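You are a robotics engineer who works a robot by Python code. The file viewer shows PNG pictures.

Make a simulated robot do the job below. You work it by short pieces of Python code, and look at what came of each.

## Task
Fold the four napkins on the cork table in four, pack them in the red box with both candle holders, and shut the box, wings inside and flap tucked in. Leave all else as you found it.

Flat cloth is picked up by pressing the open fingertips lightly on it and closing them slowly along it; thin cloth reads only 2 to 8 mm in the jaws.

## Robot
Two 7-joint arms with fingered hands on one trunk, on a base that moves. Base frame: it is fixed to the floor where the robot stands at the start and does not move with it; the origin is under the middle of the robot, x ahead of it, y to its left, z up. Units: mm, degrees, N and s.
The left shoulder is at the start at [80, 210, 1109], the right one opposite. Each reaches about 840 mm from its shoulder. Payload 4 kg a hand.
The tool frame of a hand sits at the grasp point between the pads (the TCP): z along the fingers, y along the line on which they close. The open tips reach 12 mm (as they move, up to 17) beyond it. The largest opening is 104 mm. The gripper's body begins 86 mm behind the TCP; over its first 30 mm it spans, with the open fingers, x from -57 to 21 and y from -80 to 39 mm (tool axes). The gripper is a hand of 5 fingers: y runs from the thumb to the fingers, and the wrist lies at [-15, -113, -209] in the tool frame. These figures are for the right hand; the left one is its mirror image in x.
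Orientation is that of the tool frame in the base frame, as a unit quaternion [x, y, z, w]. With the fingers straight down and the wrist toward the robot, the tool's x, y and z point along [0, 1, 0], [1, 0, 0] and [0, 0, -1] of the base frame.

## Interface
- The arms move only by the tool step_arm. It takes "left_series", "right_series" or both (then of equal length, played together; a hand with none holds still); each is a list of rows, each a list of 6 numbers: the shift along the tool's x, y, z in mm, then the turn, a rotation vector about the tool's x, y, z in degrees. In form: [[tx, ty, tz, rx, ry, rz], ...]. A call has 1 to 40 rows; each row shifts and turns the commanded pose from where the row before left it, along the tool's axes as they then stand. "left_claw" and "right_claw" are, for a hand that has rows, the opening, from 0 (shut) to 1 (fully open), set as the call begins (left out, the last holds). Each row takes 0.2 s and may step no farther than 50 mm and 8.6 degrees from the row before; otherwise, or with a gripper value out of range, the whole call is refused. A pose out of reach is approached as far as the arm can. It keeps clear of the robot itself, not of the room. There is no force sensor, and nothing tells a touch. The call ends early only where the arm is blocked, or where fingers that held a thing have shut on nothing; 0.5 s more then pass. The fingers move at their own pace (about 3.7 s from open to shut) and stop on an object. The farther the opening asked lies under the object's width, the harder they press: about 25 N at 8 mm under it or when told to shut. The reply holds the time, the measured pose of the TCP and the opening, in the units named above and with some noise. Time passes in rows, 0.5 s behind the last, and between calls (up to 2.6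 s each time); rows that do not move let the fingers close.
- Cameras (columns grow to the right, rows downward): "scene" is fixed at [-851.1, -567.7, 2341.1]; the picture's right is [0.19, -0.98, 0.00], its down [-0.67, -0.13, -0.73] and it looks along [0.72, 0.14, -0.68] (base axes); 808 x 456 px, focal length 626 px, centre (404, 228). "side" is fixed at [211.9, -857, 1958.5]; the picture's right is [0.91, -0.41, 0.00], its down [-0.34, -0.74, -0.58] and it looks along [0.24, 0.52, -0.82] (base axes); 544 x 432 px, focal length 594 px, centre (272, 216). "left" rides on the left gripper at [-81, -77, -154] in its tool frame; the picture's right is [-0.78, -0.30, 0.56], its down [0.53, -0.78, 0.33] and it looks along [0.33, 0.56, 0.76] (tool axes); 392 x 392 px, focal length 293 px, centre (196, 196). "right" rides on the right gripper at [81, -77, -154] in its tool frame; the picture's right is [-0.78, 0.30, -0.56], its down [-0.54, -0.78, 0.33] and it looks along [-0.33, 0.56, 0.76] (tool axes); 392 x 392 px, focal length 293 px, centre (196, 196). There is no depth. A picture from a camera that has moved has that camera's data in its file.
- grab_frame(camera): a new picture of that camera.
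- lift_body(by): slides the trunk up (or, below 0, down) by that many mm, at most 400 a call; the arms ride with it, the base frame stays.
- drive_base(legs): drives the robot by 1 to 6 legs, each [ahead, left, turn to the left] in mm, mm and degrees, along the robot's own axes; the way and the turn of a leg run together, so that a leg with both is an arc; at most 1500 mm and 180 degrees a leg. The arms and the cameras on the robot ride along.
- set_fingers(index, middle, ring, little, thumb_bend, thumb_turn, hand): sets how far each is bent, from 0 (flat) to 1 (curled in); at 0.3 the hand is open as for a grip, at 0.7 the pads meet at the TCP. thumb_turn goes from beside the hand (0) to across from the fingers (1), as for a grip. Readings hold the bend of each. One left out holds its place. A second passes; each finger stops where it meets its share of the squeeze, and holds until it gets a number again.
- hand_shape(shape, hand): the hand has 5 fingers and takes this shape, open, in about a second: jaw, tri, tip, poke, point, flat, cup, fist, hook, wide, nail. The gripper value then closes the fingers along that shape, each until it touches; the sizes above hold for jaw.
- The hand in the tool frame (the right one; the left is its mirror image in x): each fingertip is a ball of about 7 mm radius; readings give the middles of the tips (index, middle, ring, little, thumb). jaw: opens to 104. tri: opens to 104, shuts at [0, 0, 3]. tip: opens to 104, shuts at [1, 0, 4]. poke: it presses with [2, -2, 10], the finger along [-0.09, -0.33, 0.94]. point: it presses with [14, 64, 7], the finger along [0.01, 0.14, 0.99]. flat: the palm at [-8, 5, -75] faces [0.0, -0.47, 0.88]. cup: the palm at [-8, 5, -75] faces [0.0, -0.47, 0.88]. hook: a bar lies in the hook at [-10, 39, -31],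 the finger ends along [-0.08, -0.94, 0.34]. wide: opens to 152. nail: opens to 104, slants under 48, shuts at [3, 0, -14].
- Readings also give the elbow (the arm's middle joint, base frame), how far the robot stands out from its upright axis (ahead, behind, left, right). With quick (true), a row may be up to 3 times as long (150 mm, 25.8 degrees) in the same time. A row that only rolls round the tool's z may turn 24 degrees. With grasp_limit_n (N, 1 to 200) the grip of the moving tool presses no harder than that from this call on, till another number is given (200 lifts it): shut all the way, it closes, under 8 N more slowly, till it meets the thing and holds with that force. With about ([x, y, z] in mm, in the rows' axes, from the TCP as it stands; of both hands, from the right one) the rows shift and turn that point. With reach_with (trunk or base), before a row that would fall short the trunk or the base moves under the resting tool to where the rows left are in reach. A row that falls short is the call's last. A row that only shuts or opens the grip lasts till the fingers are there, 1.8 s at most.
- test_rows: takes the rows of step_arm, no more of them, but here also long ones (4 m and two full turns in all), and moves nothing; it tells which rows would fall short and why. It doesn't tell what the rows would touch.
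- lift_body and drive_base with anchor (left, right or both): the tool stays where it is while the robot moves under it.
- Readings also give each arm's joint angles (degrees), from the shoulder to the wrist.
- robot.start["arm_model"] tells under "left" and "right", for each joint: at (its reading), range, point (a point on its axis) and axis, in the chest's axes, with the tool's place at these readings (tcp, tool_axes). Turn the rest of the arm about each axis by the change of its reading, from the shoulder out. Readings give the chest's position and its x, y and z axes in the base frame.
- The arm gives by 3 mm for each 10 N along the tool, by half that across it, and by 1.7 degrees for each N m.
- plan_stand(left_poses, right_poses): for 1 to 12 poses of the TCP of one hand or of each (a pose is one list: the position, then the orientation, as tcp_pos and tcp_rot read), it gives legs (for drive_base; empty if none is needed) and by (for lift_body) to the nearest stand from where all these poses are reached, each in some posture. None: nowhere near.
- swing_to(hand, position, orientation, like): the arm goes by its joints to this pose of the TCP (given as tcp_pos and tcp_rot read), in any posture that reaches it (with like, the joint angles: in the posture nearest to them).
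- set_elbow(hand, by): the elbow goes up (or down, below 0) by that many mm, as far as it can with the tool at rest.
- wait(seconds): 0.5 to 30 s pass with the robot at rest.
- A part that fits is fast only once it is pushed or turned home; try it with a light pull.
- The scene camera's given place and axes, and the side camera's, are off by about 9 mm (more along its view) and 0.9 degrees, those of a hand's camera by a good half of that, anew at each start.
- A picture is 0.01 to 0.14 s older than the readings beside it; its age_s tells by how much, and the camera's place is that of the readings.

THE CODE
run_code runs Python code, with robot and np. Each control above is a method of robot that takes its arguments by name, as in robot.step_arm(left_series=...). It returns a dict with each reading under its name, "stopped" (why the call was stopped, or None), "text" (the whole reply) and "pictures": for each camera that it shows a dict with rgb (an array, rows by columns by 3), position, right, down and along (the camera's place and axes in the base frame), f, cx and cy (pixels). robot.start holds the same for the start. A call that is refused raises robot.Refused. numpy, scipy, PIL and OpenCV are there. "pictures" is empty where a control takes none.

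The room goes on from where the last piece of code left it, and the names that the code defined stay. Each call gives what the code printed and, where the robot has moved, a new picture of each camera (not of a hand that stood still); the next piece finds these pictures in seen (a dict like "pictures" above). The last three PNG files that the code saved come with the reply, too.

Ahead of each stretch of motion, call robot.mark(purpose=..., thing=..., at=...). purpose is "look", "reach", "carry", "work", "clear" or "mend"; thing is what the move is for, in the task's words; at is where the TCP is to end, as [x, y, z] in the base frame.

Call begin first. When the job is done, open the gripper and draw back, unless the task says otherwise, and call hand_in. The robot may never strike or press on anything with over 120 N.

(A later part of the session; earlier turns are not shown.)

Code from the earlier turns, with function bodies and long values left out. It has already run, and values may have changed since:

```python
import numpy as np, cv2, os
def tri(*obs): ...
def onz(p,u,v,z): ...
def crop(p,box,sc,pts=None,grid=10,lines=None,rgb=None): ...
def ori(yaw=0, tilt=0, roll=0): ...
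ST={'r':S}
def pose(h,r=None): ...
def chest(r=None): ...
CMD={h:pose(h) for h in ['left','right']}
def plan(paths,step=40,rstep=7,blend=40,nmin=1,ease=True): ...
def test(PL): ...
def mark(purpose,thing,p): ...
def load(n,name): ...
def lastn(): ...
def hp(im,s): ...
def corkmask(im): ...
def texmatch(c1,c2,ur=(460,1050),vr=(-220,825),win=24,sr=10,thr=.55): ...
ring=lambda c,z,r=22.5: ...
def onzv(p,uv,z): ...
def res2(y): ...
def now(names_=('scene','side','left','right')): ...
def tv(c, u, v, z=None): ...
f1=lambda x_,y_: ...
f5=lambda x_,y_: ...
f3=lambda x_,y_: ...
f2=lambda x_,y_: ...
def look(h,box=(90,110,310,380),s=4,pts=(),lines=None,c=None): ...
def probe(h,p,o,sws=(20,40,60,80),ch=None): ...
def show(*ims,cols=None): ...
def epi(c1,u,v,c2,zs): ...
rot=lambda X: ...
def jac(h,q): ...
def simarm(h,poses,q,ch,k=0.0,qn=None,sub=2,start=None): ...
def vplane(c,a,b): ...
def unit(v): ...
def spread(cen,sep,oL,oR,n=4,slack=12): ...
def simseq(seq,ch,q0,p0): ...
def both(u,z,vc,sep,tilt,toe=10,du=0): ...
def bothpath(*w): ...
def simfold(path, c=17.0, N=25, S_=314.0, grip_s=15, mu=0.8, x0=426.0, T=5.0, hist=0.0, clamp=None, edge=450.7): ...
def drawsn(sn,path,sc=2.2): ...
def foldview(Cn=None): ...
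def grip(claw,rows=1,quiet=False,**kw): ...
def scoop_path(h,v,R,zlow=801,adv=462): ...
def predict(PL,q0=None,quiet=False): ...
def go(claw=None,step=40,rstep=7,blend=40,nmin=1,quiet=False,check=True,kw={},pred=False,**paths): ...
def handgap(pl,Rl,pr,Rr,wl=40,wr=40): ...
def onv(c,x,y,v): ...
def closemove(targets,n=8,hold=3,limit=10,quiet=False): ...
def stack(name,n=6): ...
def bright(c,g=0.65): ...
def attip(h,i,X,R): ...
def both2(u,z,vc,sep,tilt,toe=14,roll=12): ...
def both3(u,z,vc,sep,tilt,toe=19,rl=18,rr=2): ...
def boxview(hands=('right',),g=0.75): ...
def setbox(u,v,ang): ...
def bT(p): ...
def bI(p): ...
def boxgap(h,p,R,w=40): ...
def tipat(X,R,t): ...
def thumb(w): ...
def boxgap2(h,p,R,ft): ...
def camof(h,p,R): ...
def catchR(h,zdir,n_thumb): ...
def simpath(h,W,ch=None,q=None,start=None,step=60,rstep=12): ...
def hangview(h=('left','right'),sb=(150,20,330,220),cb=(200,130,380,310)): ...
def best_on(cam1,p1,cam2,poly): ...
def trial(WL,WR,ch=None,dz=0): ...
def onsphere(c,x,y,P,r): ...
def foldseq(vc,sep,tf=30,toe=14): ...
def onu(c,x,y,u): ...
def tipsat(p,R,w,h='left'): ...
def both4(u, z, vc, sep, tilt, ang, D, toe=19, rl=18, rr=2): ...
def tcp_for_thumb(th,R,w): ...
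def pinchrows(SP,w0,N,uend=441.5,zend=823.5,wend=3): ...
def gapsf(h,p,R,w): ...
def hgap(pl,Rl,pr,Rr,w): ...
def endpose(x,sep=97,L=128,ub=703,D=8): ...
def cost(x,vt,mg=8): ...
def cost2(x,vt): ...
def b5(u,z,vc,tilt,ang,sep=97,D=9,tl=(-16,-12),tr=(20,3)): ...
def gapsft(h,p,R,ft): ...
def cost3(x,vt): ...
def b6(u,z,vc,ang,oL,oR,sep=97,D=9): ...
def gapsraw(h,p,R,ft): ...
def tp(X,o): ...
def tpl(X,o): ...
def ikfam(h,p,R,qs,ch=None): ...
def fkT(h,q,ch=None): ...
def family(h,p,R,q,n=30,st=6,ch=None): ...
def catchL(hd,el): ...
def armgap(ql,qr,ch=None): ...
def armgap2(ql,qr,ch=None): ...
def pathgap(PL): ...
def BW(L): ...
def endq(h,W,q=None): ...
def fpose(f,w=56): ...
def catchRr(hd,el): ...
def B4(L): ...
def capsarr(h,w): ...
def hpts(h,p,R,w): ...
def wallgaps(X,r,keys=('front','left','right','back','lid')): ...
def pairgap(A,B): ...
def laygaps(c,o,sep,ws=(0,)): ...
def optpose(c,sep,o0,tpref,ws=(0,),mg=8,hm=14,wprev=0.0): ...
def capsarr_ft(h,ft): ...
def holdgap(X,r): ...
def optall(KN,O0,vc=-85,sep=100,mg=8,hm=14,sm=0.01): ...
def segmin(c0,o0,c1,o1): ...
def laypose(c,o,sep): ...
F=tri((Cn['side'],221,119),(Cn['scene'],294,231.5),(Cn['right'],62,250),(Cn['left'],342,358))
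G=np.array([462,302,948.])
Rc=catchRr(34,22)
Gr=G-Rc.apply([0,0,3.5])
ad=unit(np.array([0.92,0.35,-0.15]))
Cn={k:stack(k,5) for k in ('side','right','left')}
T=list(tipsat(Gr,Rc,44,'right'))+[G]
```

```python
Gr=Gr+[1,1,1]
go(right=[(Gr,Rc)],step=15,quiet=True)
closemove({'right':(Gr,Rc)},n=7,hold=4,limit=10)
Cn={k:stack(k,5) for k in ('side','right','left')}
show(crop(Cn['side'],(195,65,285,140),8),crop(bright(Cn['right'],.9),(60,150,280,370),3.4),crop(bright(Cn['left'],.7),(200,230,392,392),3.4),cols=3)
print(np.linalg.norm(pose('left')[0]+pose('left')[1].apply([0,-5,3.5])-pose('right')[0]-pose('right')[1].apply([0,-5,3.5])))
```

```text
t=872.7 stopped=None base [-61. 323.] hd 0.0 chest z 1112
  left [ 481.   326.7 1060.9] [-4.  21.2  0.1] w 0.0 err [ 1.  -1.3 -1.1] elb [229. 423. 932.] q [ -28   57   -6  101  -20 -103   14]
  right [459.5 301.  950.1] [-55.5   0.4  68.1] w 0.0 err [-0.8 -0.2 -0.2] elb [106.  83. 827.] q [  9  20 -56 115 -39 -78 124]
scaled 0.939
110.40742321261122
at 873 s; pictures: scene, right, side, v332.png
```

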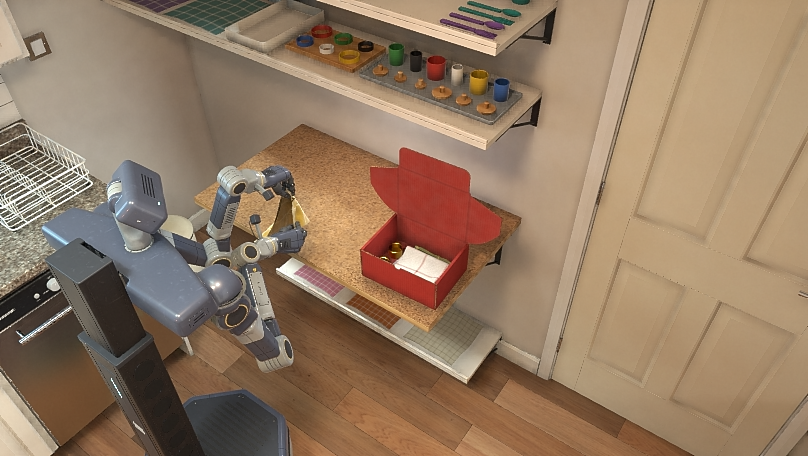

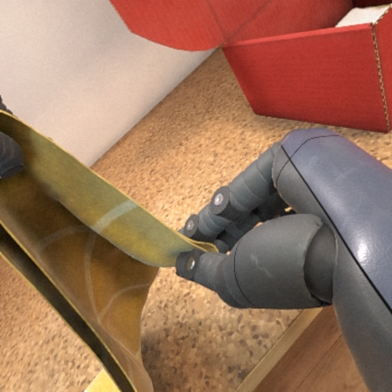

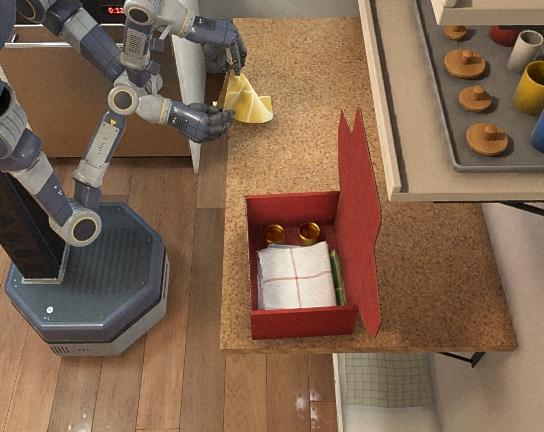

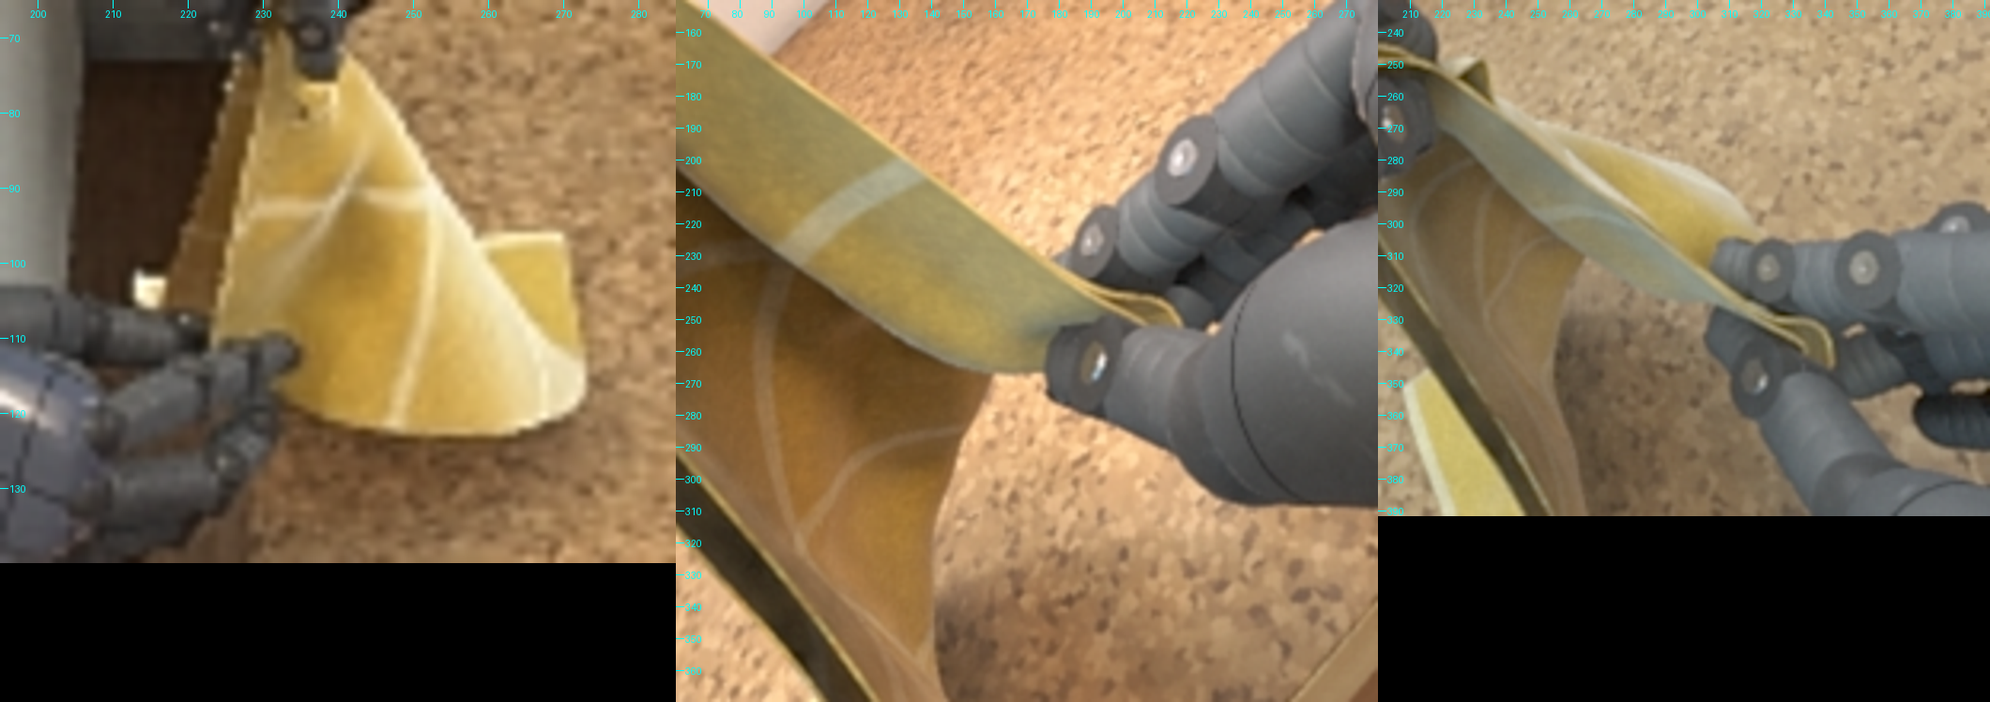

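```python
paths=spread((378,333,1116),107,ori(-21,42,-18),ori(21,42,2))
PL=plan(paths,25,6,30,1);predict(PL);pathgap(PL)
def cd(a,b): return np.linalg.norm(a[0]+a[1].apply([0,-5,3.5])-b[0]-b[1].apply([0,-5,3.5]))
print([round(cd(a,b)) for a,b in zip(PL['left'],PL['right'])])
print([round(pairgap(hpts('left',*a,0),hpts('right',*b,0))) for a,b in zip(PL['left'],PL['right'])])
```

```text
pred left q [ -23   47   12  136    8 -104   10] elb [202. 450. 892.] counter gap 358 table/box gap 175 margins [ 79  67 135  11 144  10 158] max j6 -103 min j2 47
 pred right q [ 23  64 -44 135  23 -96  43] elb [255.   0. 970.] counter gap 726 table/box gap 125 margins [ 84  60  87  11 126  19  51] max j6 -77 min j2 20
[29, 32, 37, 33, 27, 22, 19, 17, 16, 17, 19, 23, 29, 36, 43, 46] worst pair (9, 9)
[109, 105, 102, 99, 97, 96, 95, 95, 95, 95, 96, 97, 99, 102, 105, 106]
[57, 56, 53, 46, 40, 36, 32, 30, 29, 30, 32, 36, 42, 50, 57, 61]
at 873 s; pictures: none, as the robot has not moved
```

```python
mark('work','yellow napkin',(378,333,1116))
go(**paths,step=25,rstep=6,blend=30)
Cn=hangview(sb=(130,20,290,200))
```

```text
t=876.4 stopped=None base [-61. 323.] hd 0.0 chest z 1112
  left [ 379.1  384.8 1115. ] [-20.8  41.8 -17.9] w 0.0 err [ 1.1 -1.7 -1. ] elb [202. 450. 892.] q [ -23   46   12  137    8 -104   10]
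  right [ 377.4  278.5 1115.9] [21.2 42.3  1.9] w 0.0 err [-0.6 -1.  -0.1] elb [255.  -4. 972.] q [ 23  65 -45 136  24 -96  44]
at 877 s; pictures: scene, right, left, side, v333.png
```

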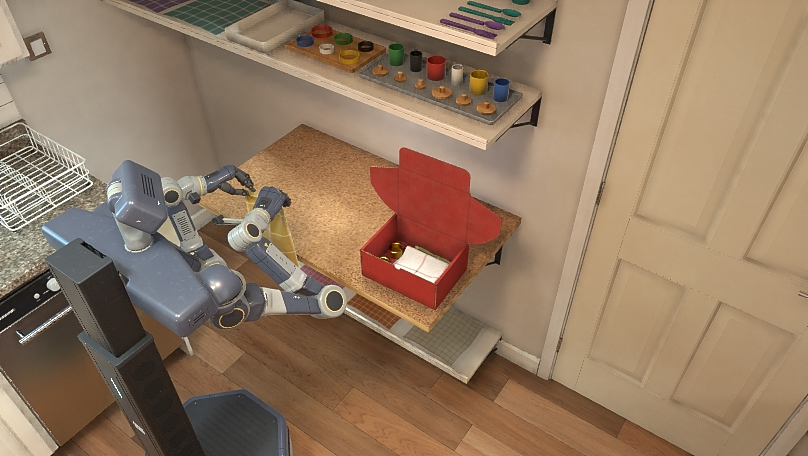

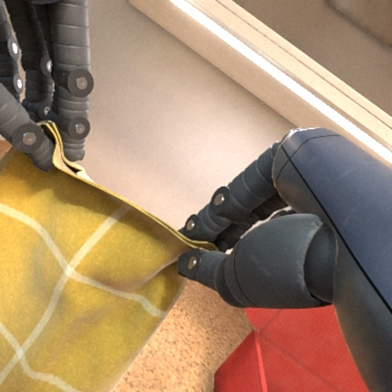

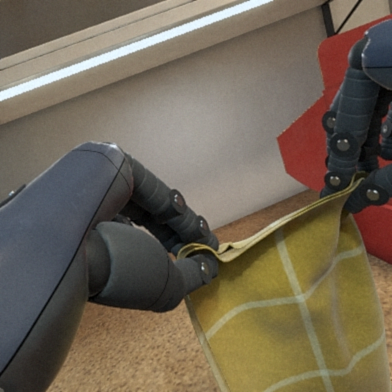

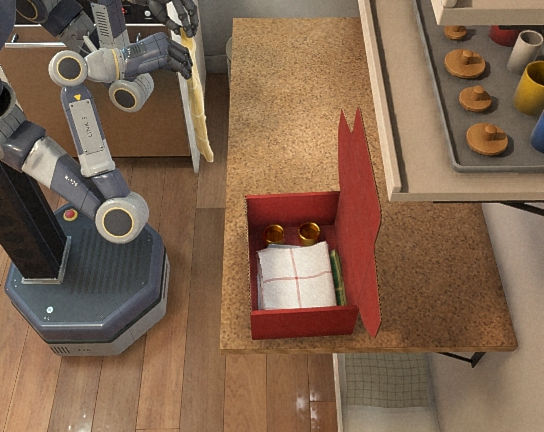

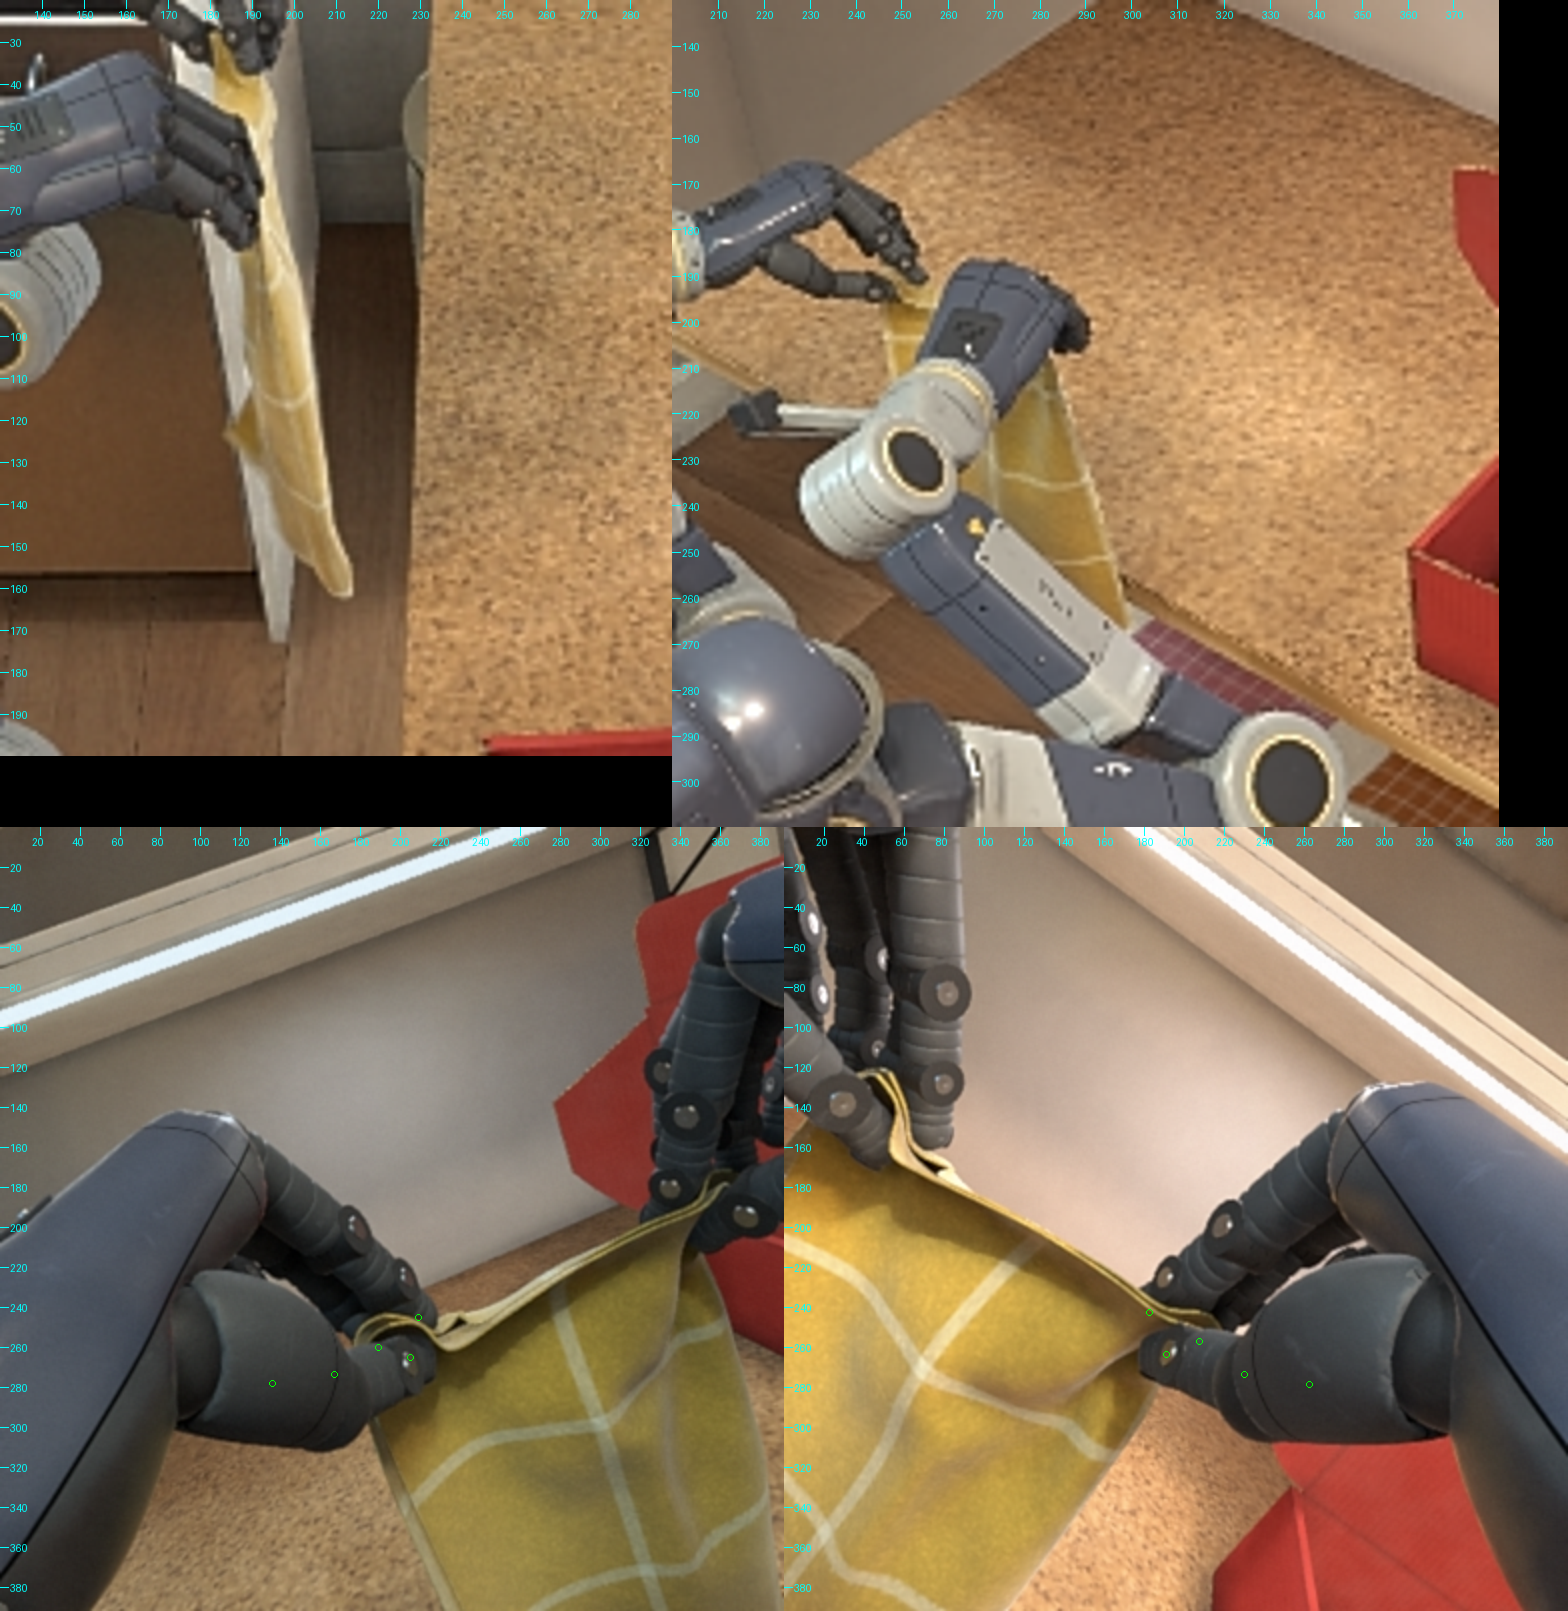

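```python
Cn={k:stack(k,6) for k in ('side','scene','left','right')}
show(crop(Cn['side'],(165,20,245,175),6),crop(Cn['scene'],(235,170,325,285),8),cols=2)
```

```text
at 878 s; pictures: v334.png
```

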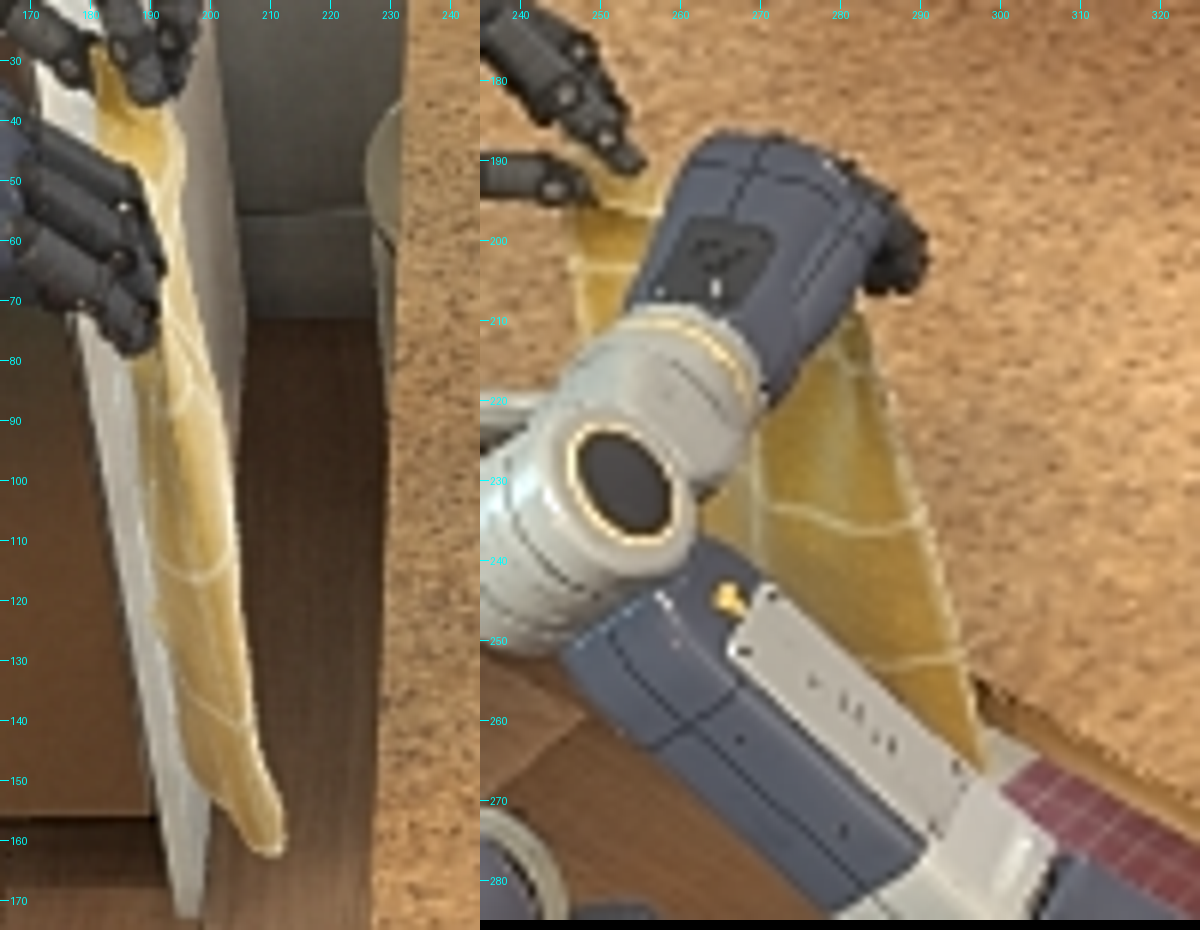

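```python
print('cross1',tri((Cn['left'],300,298),(Cn['right'],71,270)),'cross2',tri((Cn['left'],322,370),(Cn['right'],21,352)))
print('top stripe',tri((Cn['left'],277,231),(Cn['right'],126,205)))
print('R1',tri((Cn['left'],362,250),(Cn['right'],164,316)),'L1',tri((Cn['left'],208,339),(Cn['scene'],246.5,203)))
print('RB',tri((Cn['side'],211,162),(Cn['scene'],298.5,267)),'R3',tri((Cn['side'],206,141),(Cn['scene'],295,252)),'R2',tri((Cn['side'],199,116.5),(Cn['scene'],290,235)))
```

```text
cross1 (array([ 368.5,  333. , 1060.4]), [1.1, 1.1]) cross2 (array([374.4, 331.1, 983.6]), [0.1, 0.1])
top stripe (array([ 379.3,  330.5, 1109.3]), [2.6, 2.6])
R1 (array([ 388.6,  268.9, 1059.6]), [2.0, 2.0]) L1 (array([ 364.6,  400.3, 1064.3]), [0.6, 0.6])
RB (array([410.3, 264.1, 819. ]), [0.4, 0.4]) R3 (array([404.9, 262.7, 896.4]), [0.7, 0.7]) R2 (array([396.5, 262.3, 979.2]), [0.7, 0.7])
at 878 s; pictures: none, as the robot has not moved
```

```python
D=2
mark('work','yellow napkin',(700,325,868))
paths=B4([(378,1062,330,107,36,0,D,20),(412,998,325,107,32,0,D),(535,912,325,107,29,-50,D),(700,868,325,107,28,-65,D)])
PL=plan(paths,28,7,40,1);pathgap(PL)
go(**paths,step=28,pred=True)
Cn=foldview()
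```

```text
[45, 42, 40, 37, 35, 34, 34, 34, 34, 33, 33, 33, 33, 33, 33, 33, 33, 33] worst pair (9, 9)
 pred left q [-11  53  16  49  26 -44 -23] elb [238. 484. 916.] counter gap 318 table/box gap 161 margins [ 83  71 130  10 138  12 149] max j6 -44 min j2 23
 pred right q [ 15  62 -59  52  34 -30  19] elb [265.  32. 965.] counter gap 778 table/box gap 115 margins [ 72  61  84  11 130  19 129] max j6 -30 min j2 43
t=882.3 stopped=None base [-61. 323.] hd 0.0 chest z 1112
  left [700.2 378.  867.4] [-19.1  28.2 -18. ] w 0.0 err [ 1.1 -0.5 -0.2] elb [236. 487. 913.] q [-11  52  15  50  27 -44 -22]
  right [701.4 271.7 869.4] [18.9 28.2  2.1] w 0.0 err [0.5 0.2 1. ] elb [262.  32. 960.] q [ 15  62 -58  54  33 -31  20]
at 882 s; pictures: scene, right, left, side, v335.png
```

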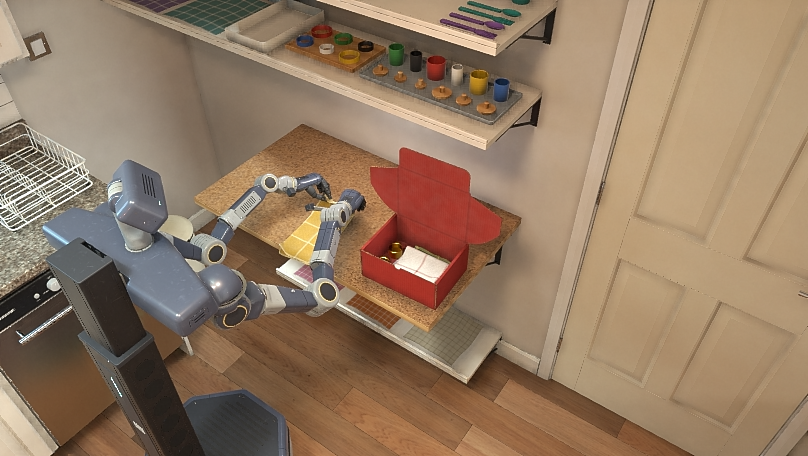

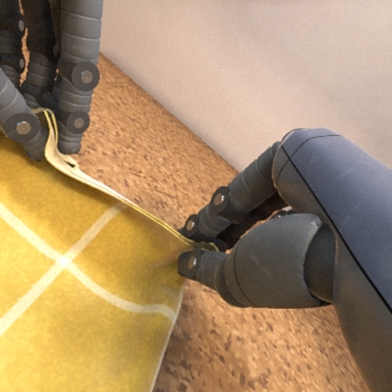

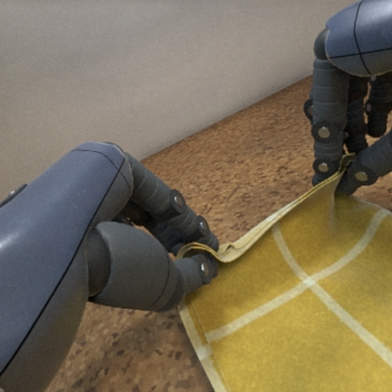

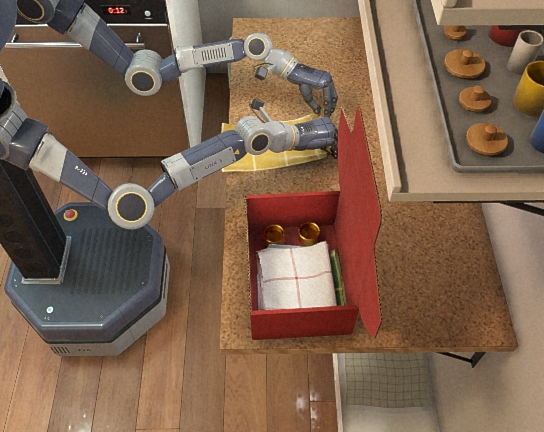

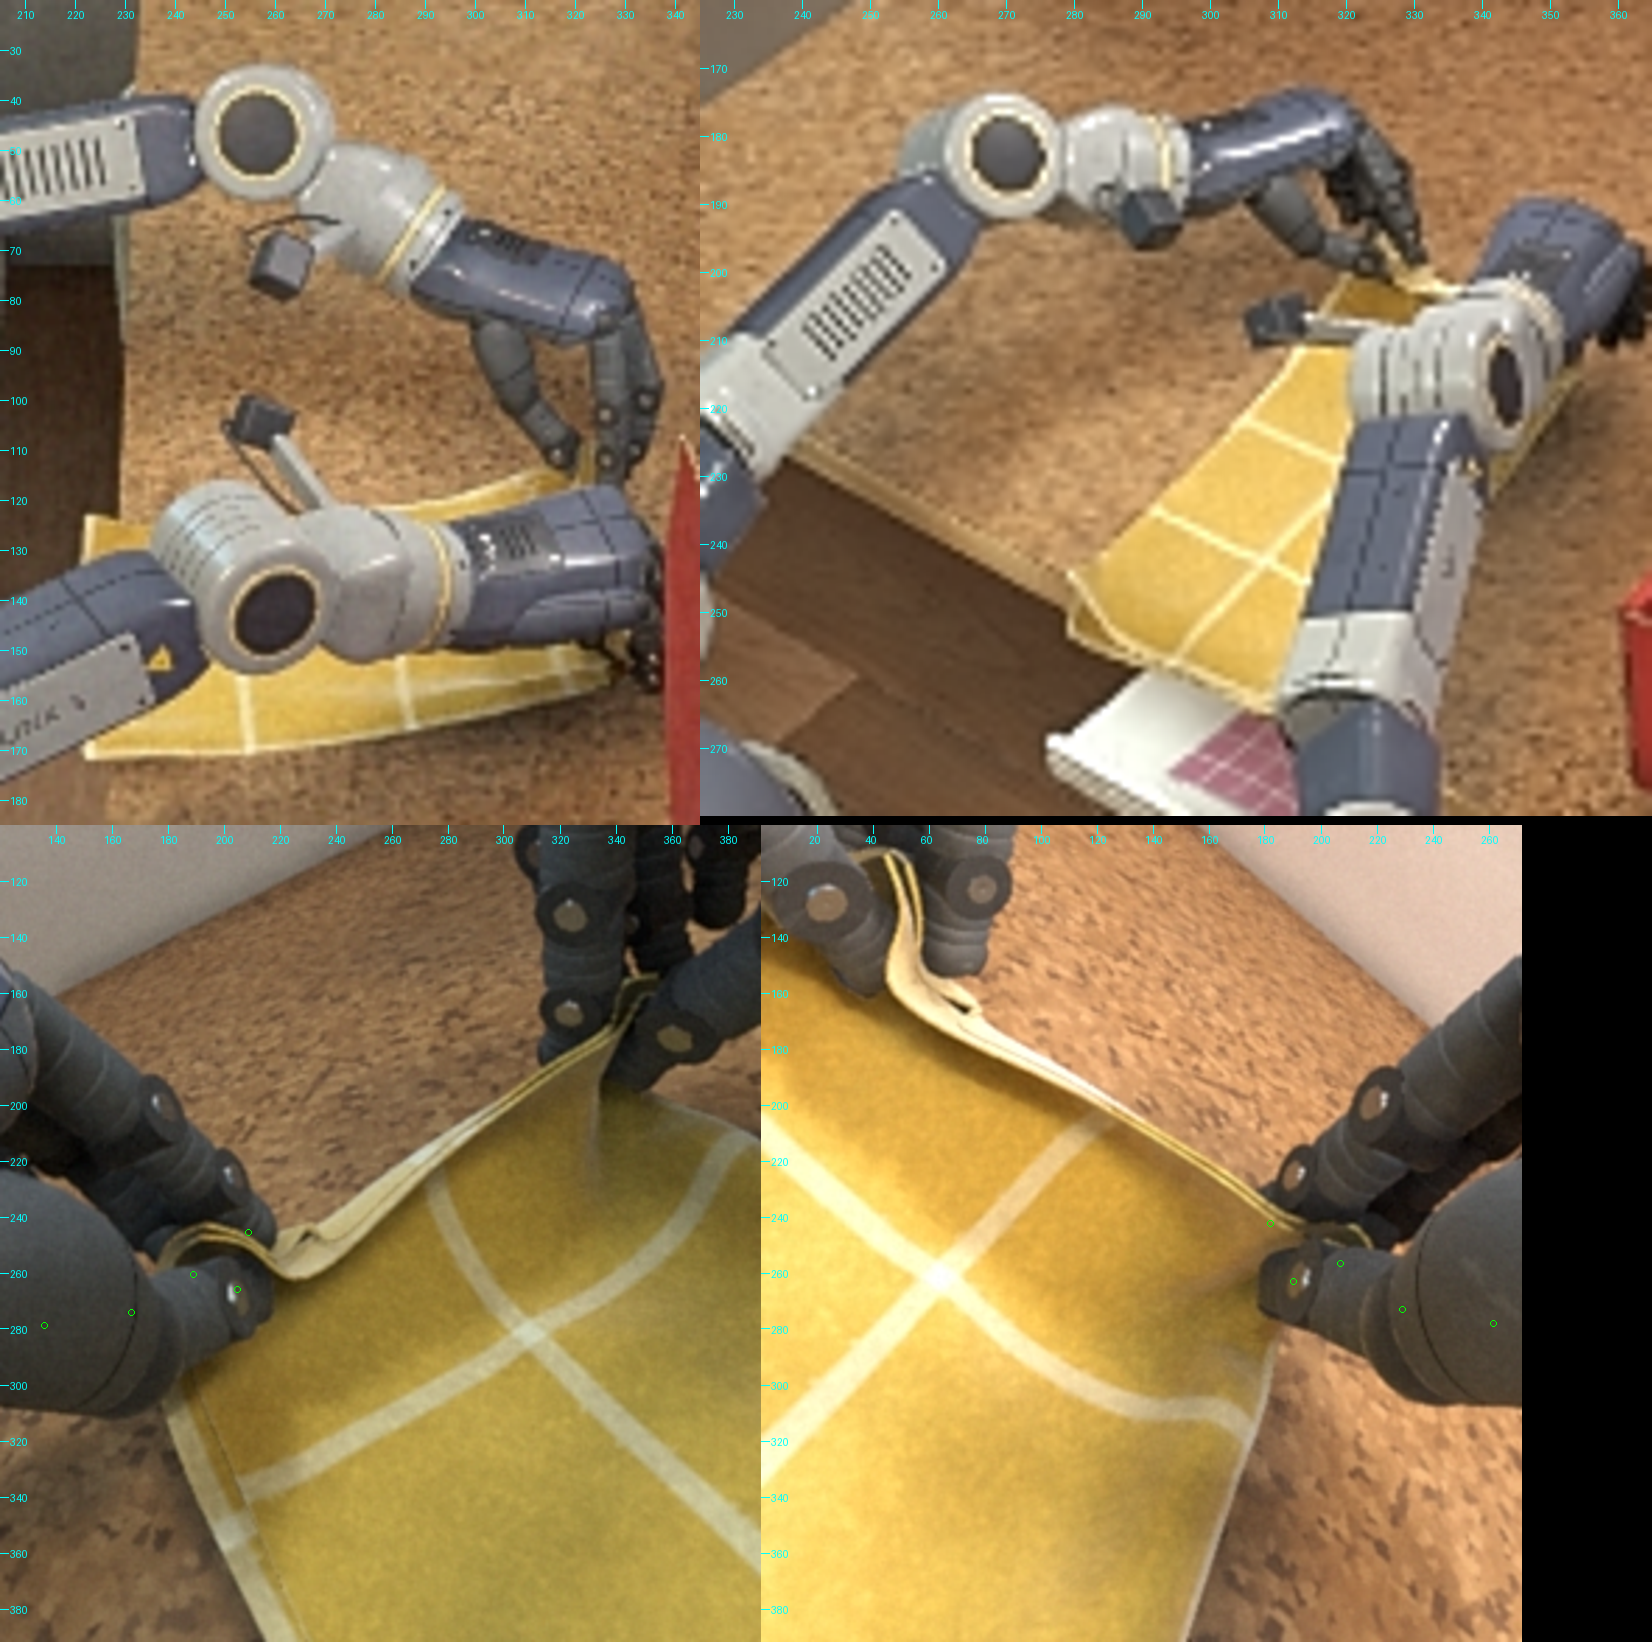

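```python
Cn={k:stack(k,10) for k in ('side','scene')}
show(crop(Cn['side'],(210,110,270,180),12),crop(Cn['scene'],(270,228,320,275),18),cols=2)
print([onz(Cn['side'],*q,z).round() for q,z in [((222,171.5),820),((222,123),830),((255,170.5),822),((254,156),826),((287,165.5),822)]])
print([onz(Cn['scene'],*q,z).round() for q,z in [((279,253),812),((295,258),818),((309,264.5),818),((307.5,242.5),822),((292,235),822)]])
print(tri((Cn['side'],222,123),(Cn['scene'],279.5,244)))
```

```text
[array([439., 232., 820.]), array([434., 385., 830.]), array([520., 232., 822.]), array([517., 276., 826.]), array([599., 248., 822.])]
[array([426., 369., 812.]), array([436., 304., 818.]), array([440., 244., 818.]), array([513., 316., 822.]), array([510., 386., 822.])]
(array([435.8, 369.7, 846.6]), [0.1, 0.1])
at 882 s; pictures: v336.png
```

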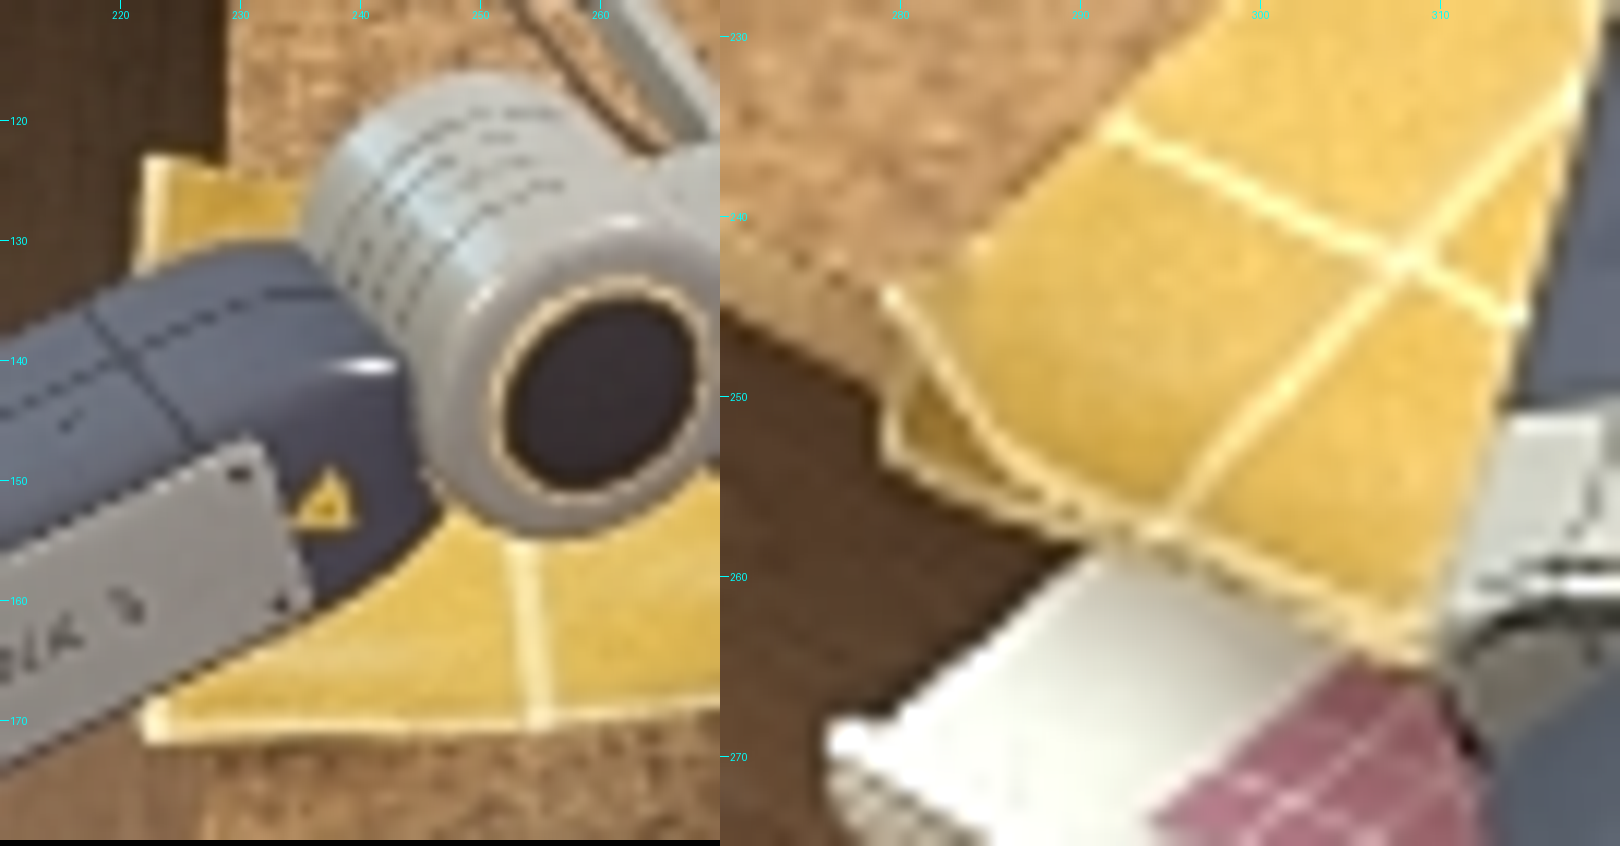

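```python
mark('work','yellow napkin',(460,307,845))
paths=B4([(648,902,322,107,31,-15,2),(577,899,317,107,35,25,0),(512,872,311,107,38,60,-3),(460,845,307,107,40,80,-5)])
PL=plan(paths,20,7,25,1);pathgap(PL)
go(**paths,step=20,blend=25,pred=True)
Cn=foldview()
```

```text
[33, 33, 34, 34, 34, 34, 35, 35, 35, 35, 35, 35, 35, 35, 35] worst pair (9, 9)
 pred left q [-29  -1  14 109  16 -31   3] elb [ -8. 543. 812.] counter gap 265 table/box gap 162 margins [ 78  65 131  38 138  64 152] max j6 -31 min j2 -1
 pred right q [  91    8 -107  111    8  -32    2] elb [ -2.  69. 816.] counter gap 728 table/box gap 118 margins [ 16  63  40  36 132  73 145] max j6 -32 min j2 6
t=885.8 stopped=None base [-61. 323.] hd 0.0 chest z 1112
  left [458.6 360.  844.6] [-19.2  39.7 -17.9] w 0.0 err [ 1.  -0.5 -0.8] elb [ -9. 541. 813.] q [-29  -1  15 109  17 -32   2]
  right [463.  254.  844.9] [19.1 39.9  1.9] w 0.0 err [0.6 0.5 0.3] elb [  6.  46. 819.] q [  82   12 -102  111    3  -32   10]
at 886 s; pictures: scene, right, left, side, v337.png
```

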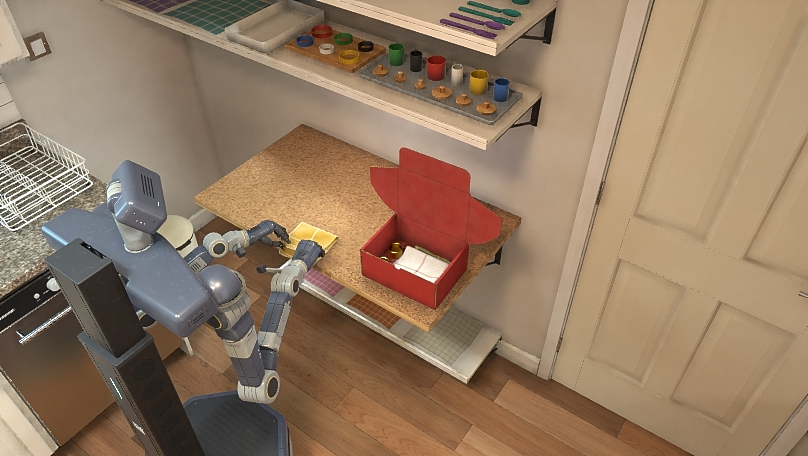

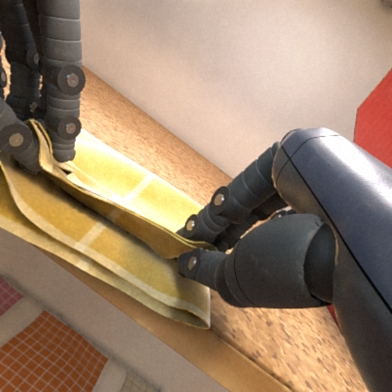

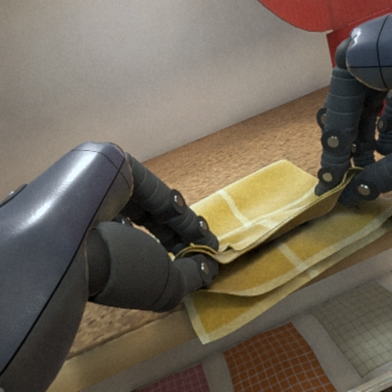

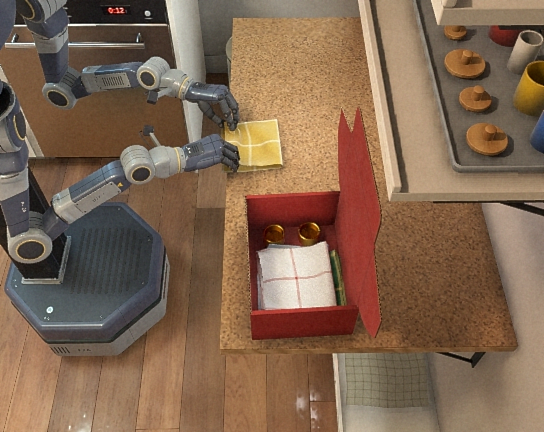

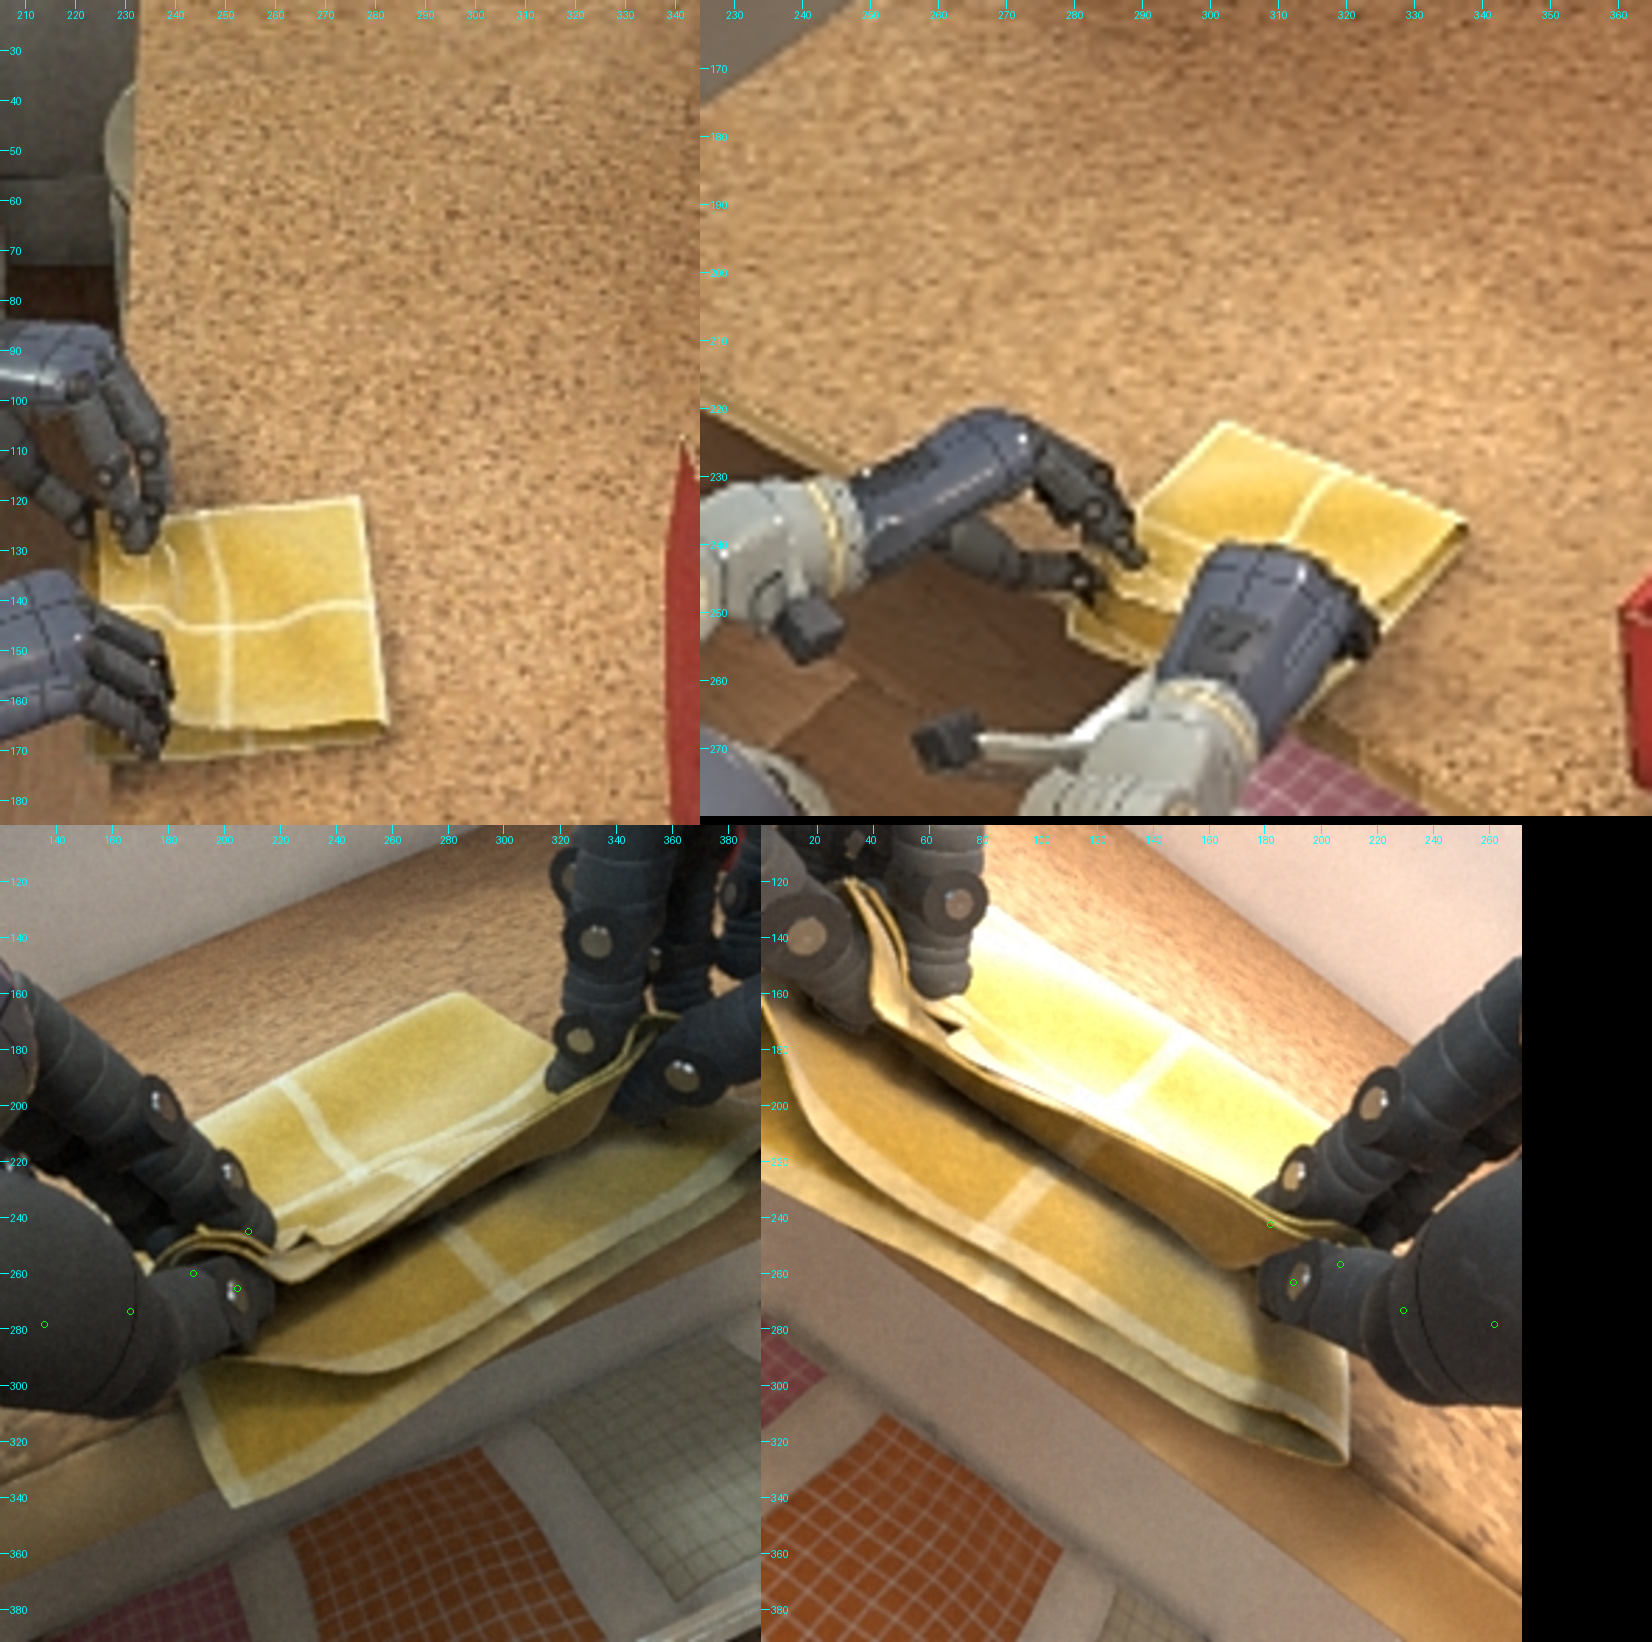

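```python
q0={h:np.array(ST['r'][h+'_joint angles']) for h in ('left','right')};p0=dict(CMD)
rel=B4([(464,850,307,107,42,80,-5),(430,853,307,107,45,80,-5)])
RpL=ori(-22,46,-7);RpR=ori(20,45,2);vL,vR=356,256
def th(h,u,z,w=58): 
    R=RpL if h=='left' else RpR
    return (tcp_for_thumb((u,vL if h=='left' else vR,z),R,w),R)
seq=[('rel',rel),('down',{h:[th(h,402,800)] for h in q0}),('in',{h:[th(h,441,798),th(h,441,816)] for h in q0})]
simseq(seq,chest(),q0,p0)
fam=family('right',*CMD['right'],q0['right'],n=14,st=8)
for i,q,e in fam[::3]: print(i,q.round().astype(int),e.round())
```

```text
rel      left  q [-30  -9  11 114   6 -22  14] elb [-45 565 819] minz 814 maxv 565 marg [ 77  57 134  33 151  89 158] j6max -22 j2min -9
rel      right q [ 106   17 -130  115  -10  -23   25] elb [-27  21 831] minz 823 maxv 37 marg [  1  80  17  32 154  88 147] j6max -23 j2min 14
down     left  q [-33 -10  10 110   2 -17   7] elb [-49 571 820] minz 819 maxv 571 marg [ 74  56 136  34 159  94 159] j6max -17 j2min -10
down     right q [ 107   20 -135  113  -22  -20   38] elb [-31   9 835] minz 831 maxv 20 marg [  0  84  12  32 142  92 134] j6max -20 j2min 18
in       left  q [-37  -2  19 106  13 -22  -5] elb [-12 547 813] minz 813 maxv 559 marg [ 70  61 128  41 151  93 167] j6max -18 j2min -5
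in       right q [  85   16 -109  109   -7  -23   24] elb [  5  26 826] minz 826 maxv 26 marg [ 11  82  25  38 150  92 142] j6max -19 j2min 16
-13 [ 107    3 -120  111   12  -33   -6] [ -9.  93. 814.]
-10 [ 107    3 -120  111   12  -33   -6] [ -9.  93. 814.]
-7 [ 107    3 -120  111   12  -33   -6] [ -9.  93. 814.]
-4 [ 101    4 -115  111   11  -32   -5] [ -8.  89. 814.]
-1 [  86    9 -104  111    6  -32    5] [  1.  61. 817.]
1 [  80   15 -102  111    1  -31   17] [ 12.  31. 824.]
4 [  73   25 -103  111   -9  -32   35] [ 34. -14. 842.]
7 [  68   35 -105  111  -17  -34   54] [ 63. -56. 870.]
10 [  63   46 -109  111  -24  -38   73] [100. -90. 910.]
13 [  57   58 -115  111  -28  -44   90] [ 143. -111.  962.]
at 886 s; pictures: none, as the robot has not moved
```

```python
mark('clear','yellow napkin',(430,307,853))
go(**rel,claw={'left':0.57,'right':0.57},step=[1.0,9],blend=2)
Cn=foldview()
```

```text
t=888.5 stopped=None base [-61. 323.] hd 0.0 chest z 1112
  left [428.5 360.2 852.4] [-18.9  45.  -17.9] w 60.1 err [ 0.9 -0.3 -1. ] elb [-47. 564. 820.] q [-29 -10  10 114   6 -22  13]
  right [433.1 253.8 852.6] [19.1 45.1  2. ] w 58.8 err [0.6 0.3 0. ] elb [-20.   6. 834.] q [ 101   20 -127  116  -16  -24   33]
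at 888 s; pictures: scene, right, left, side, v338.png
```

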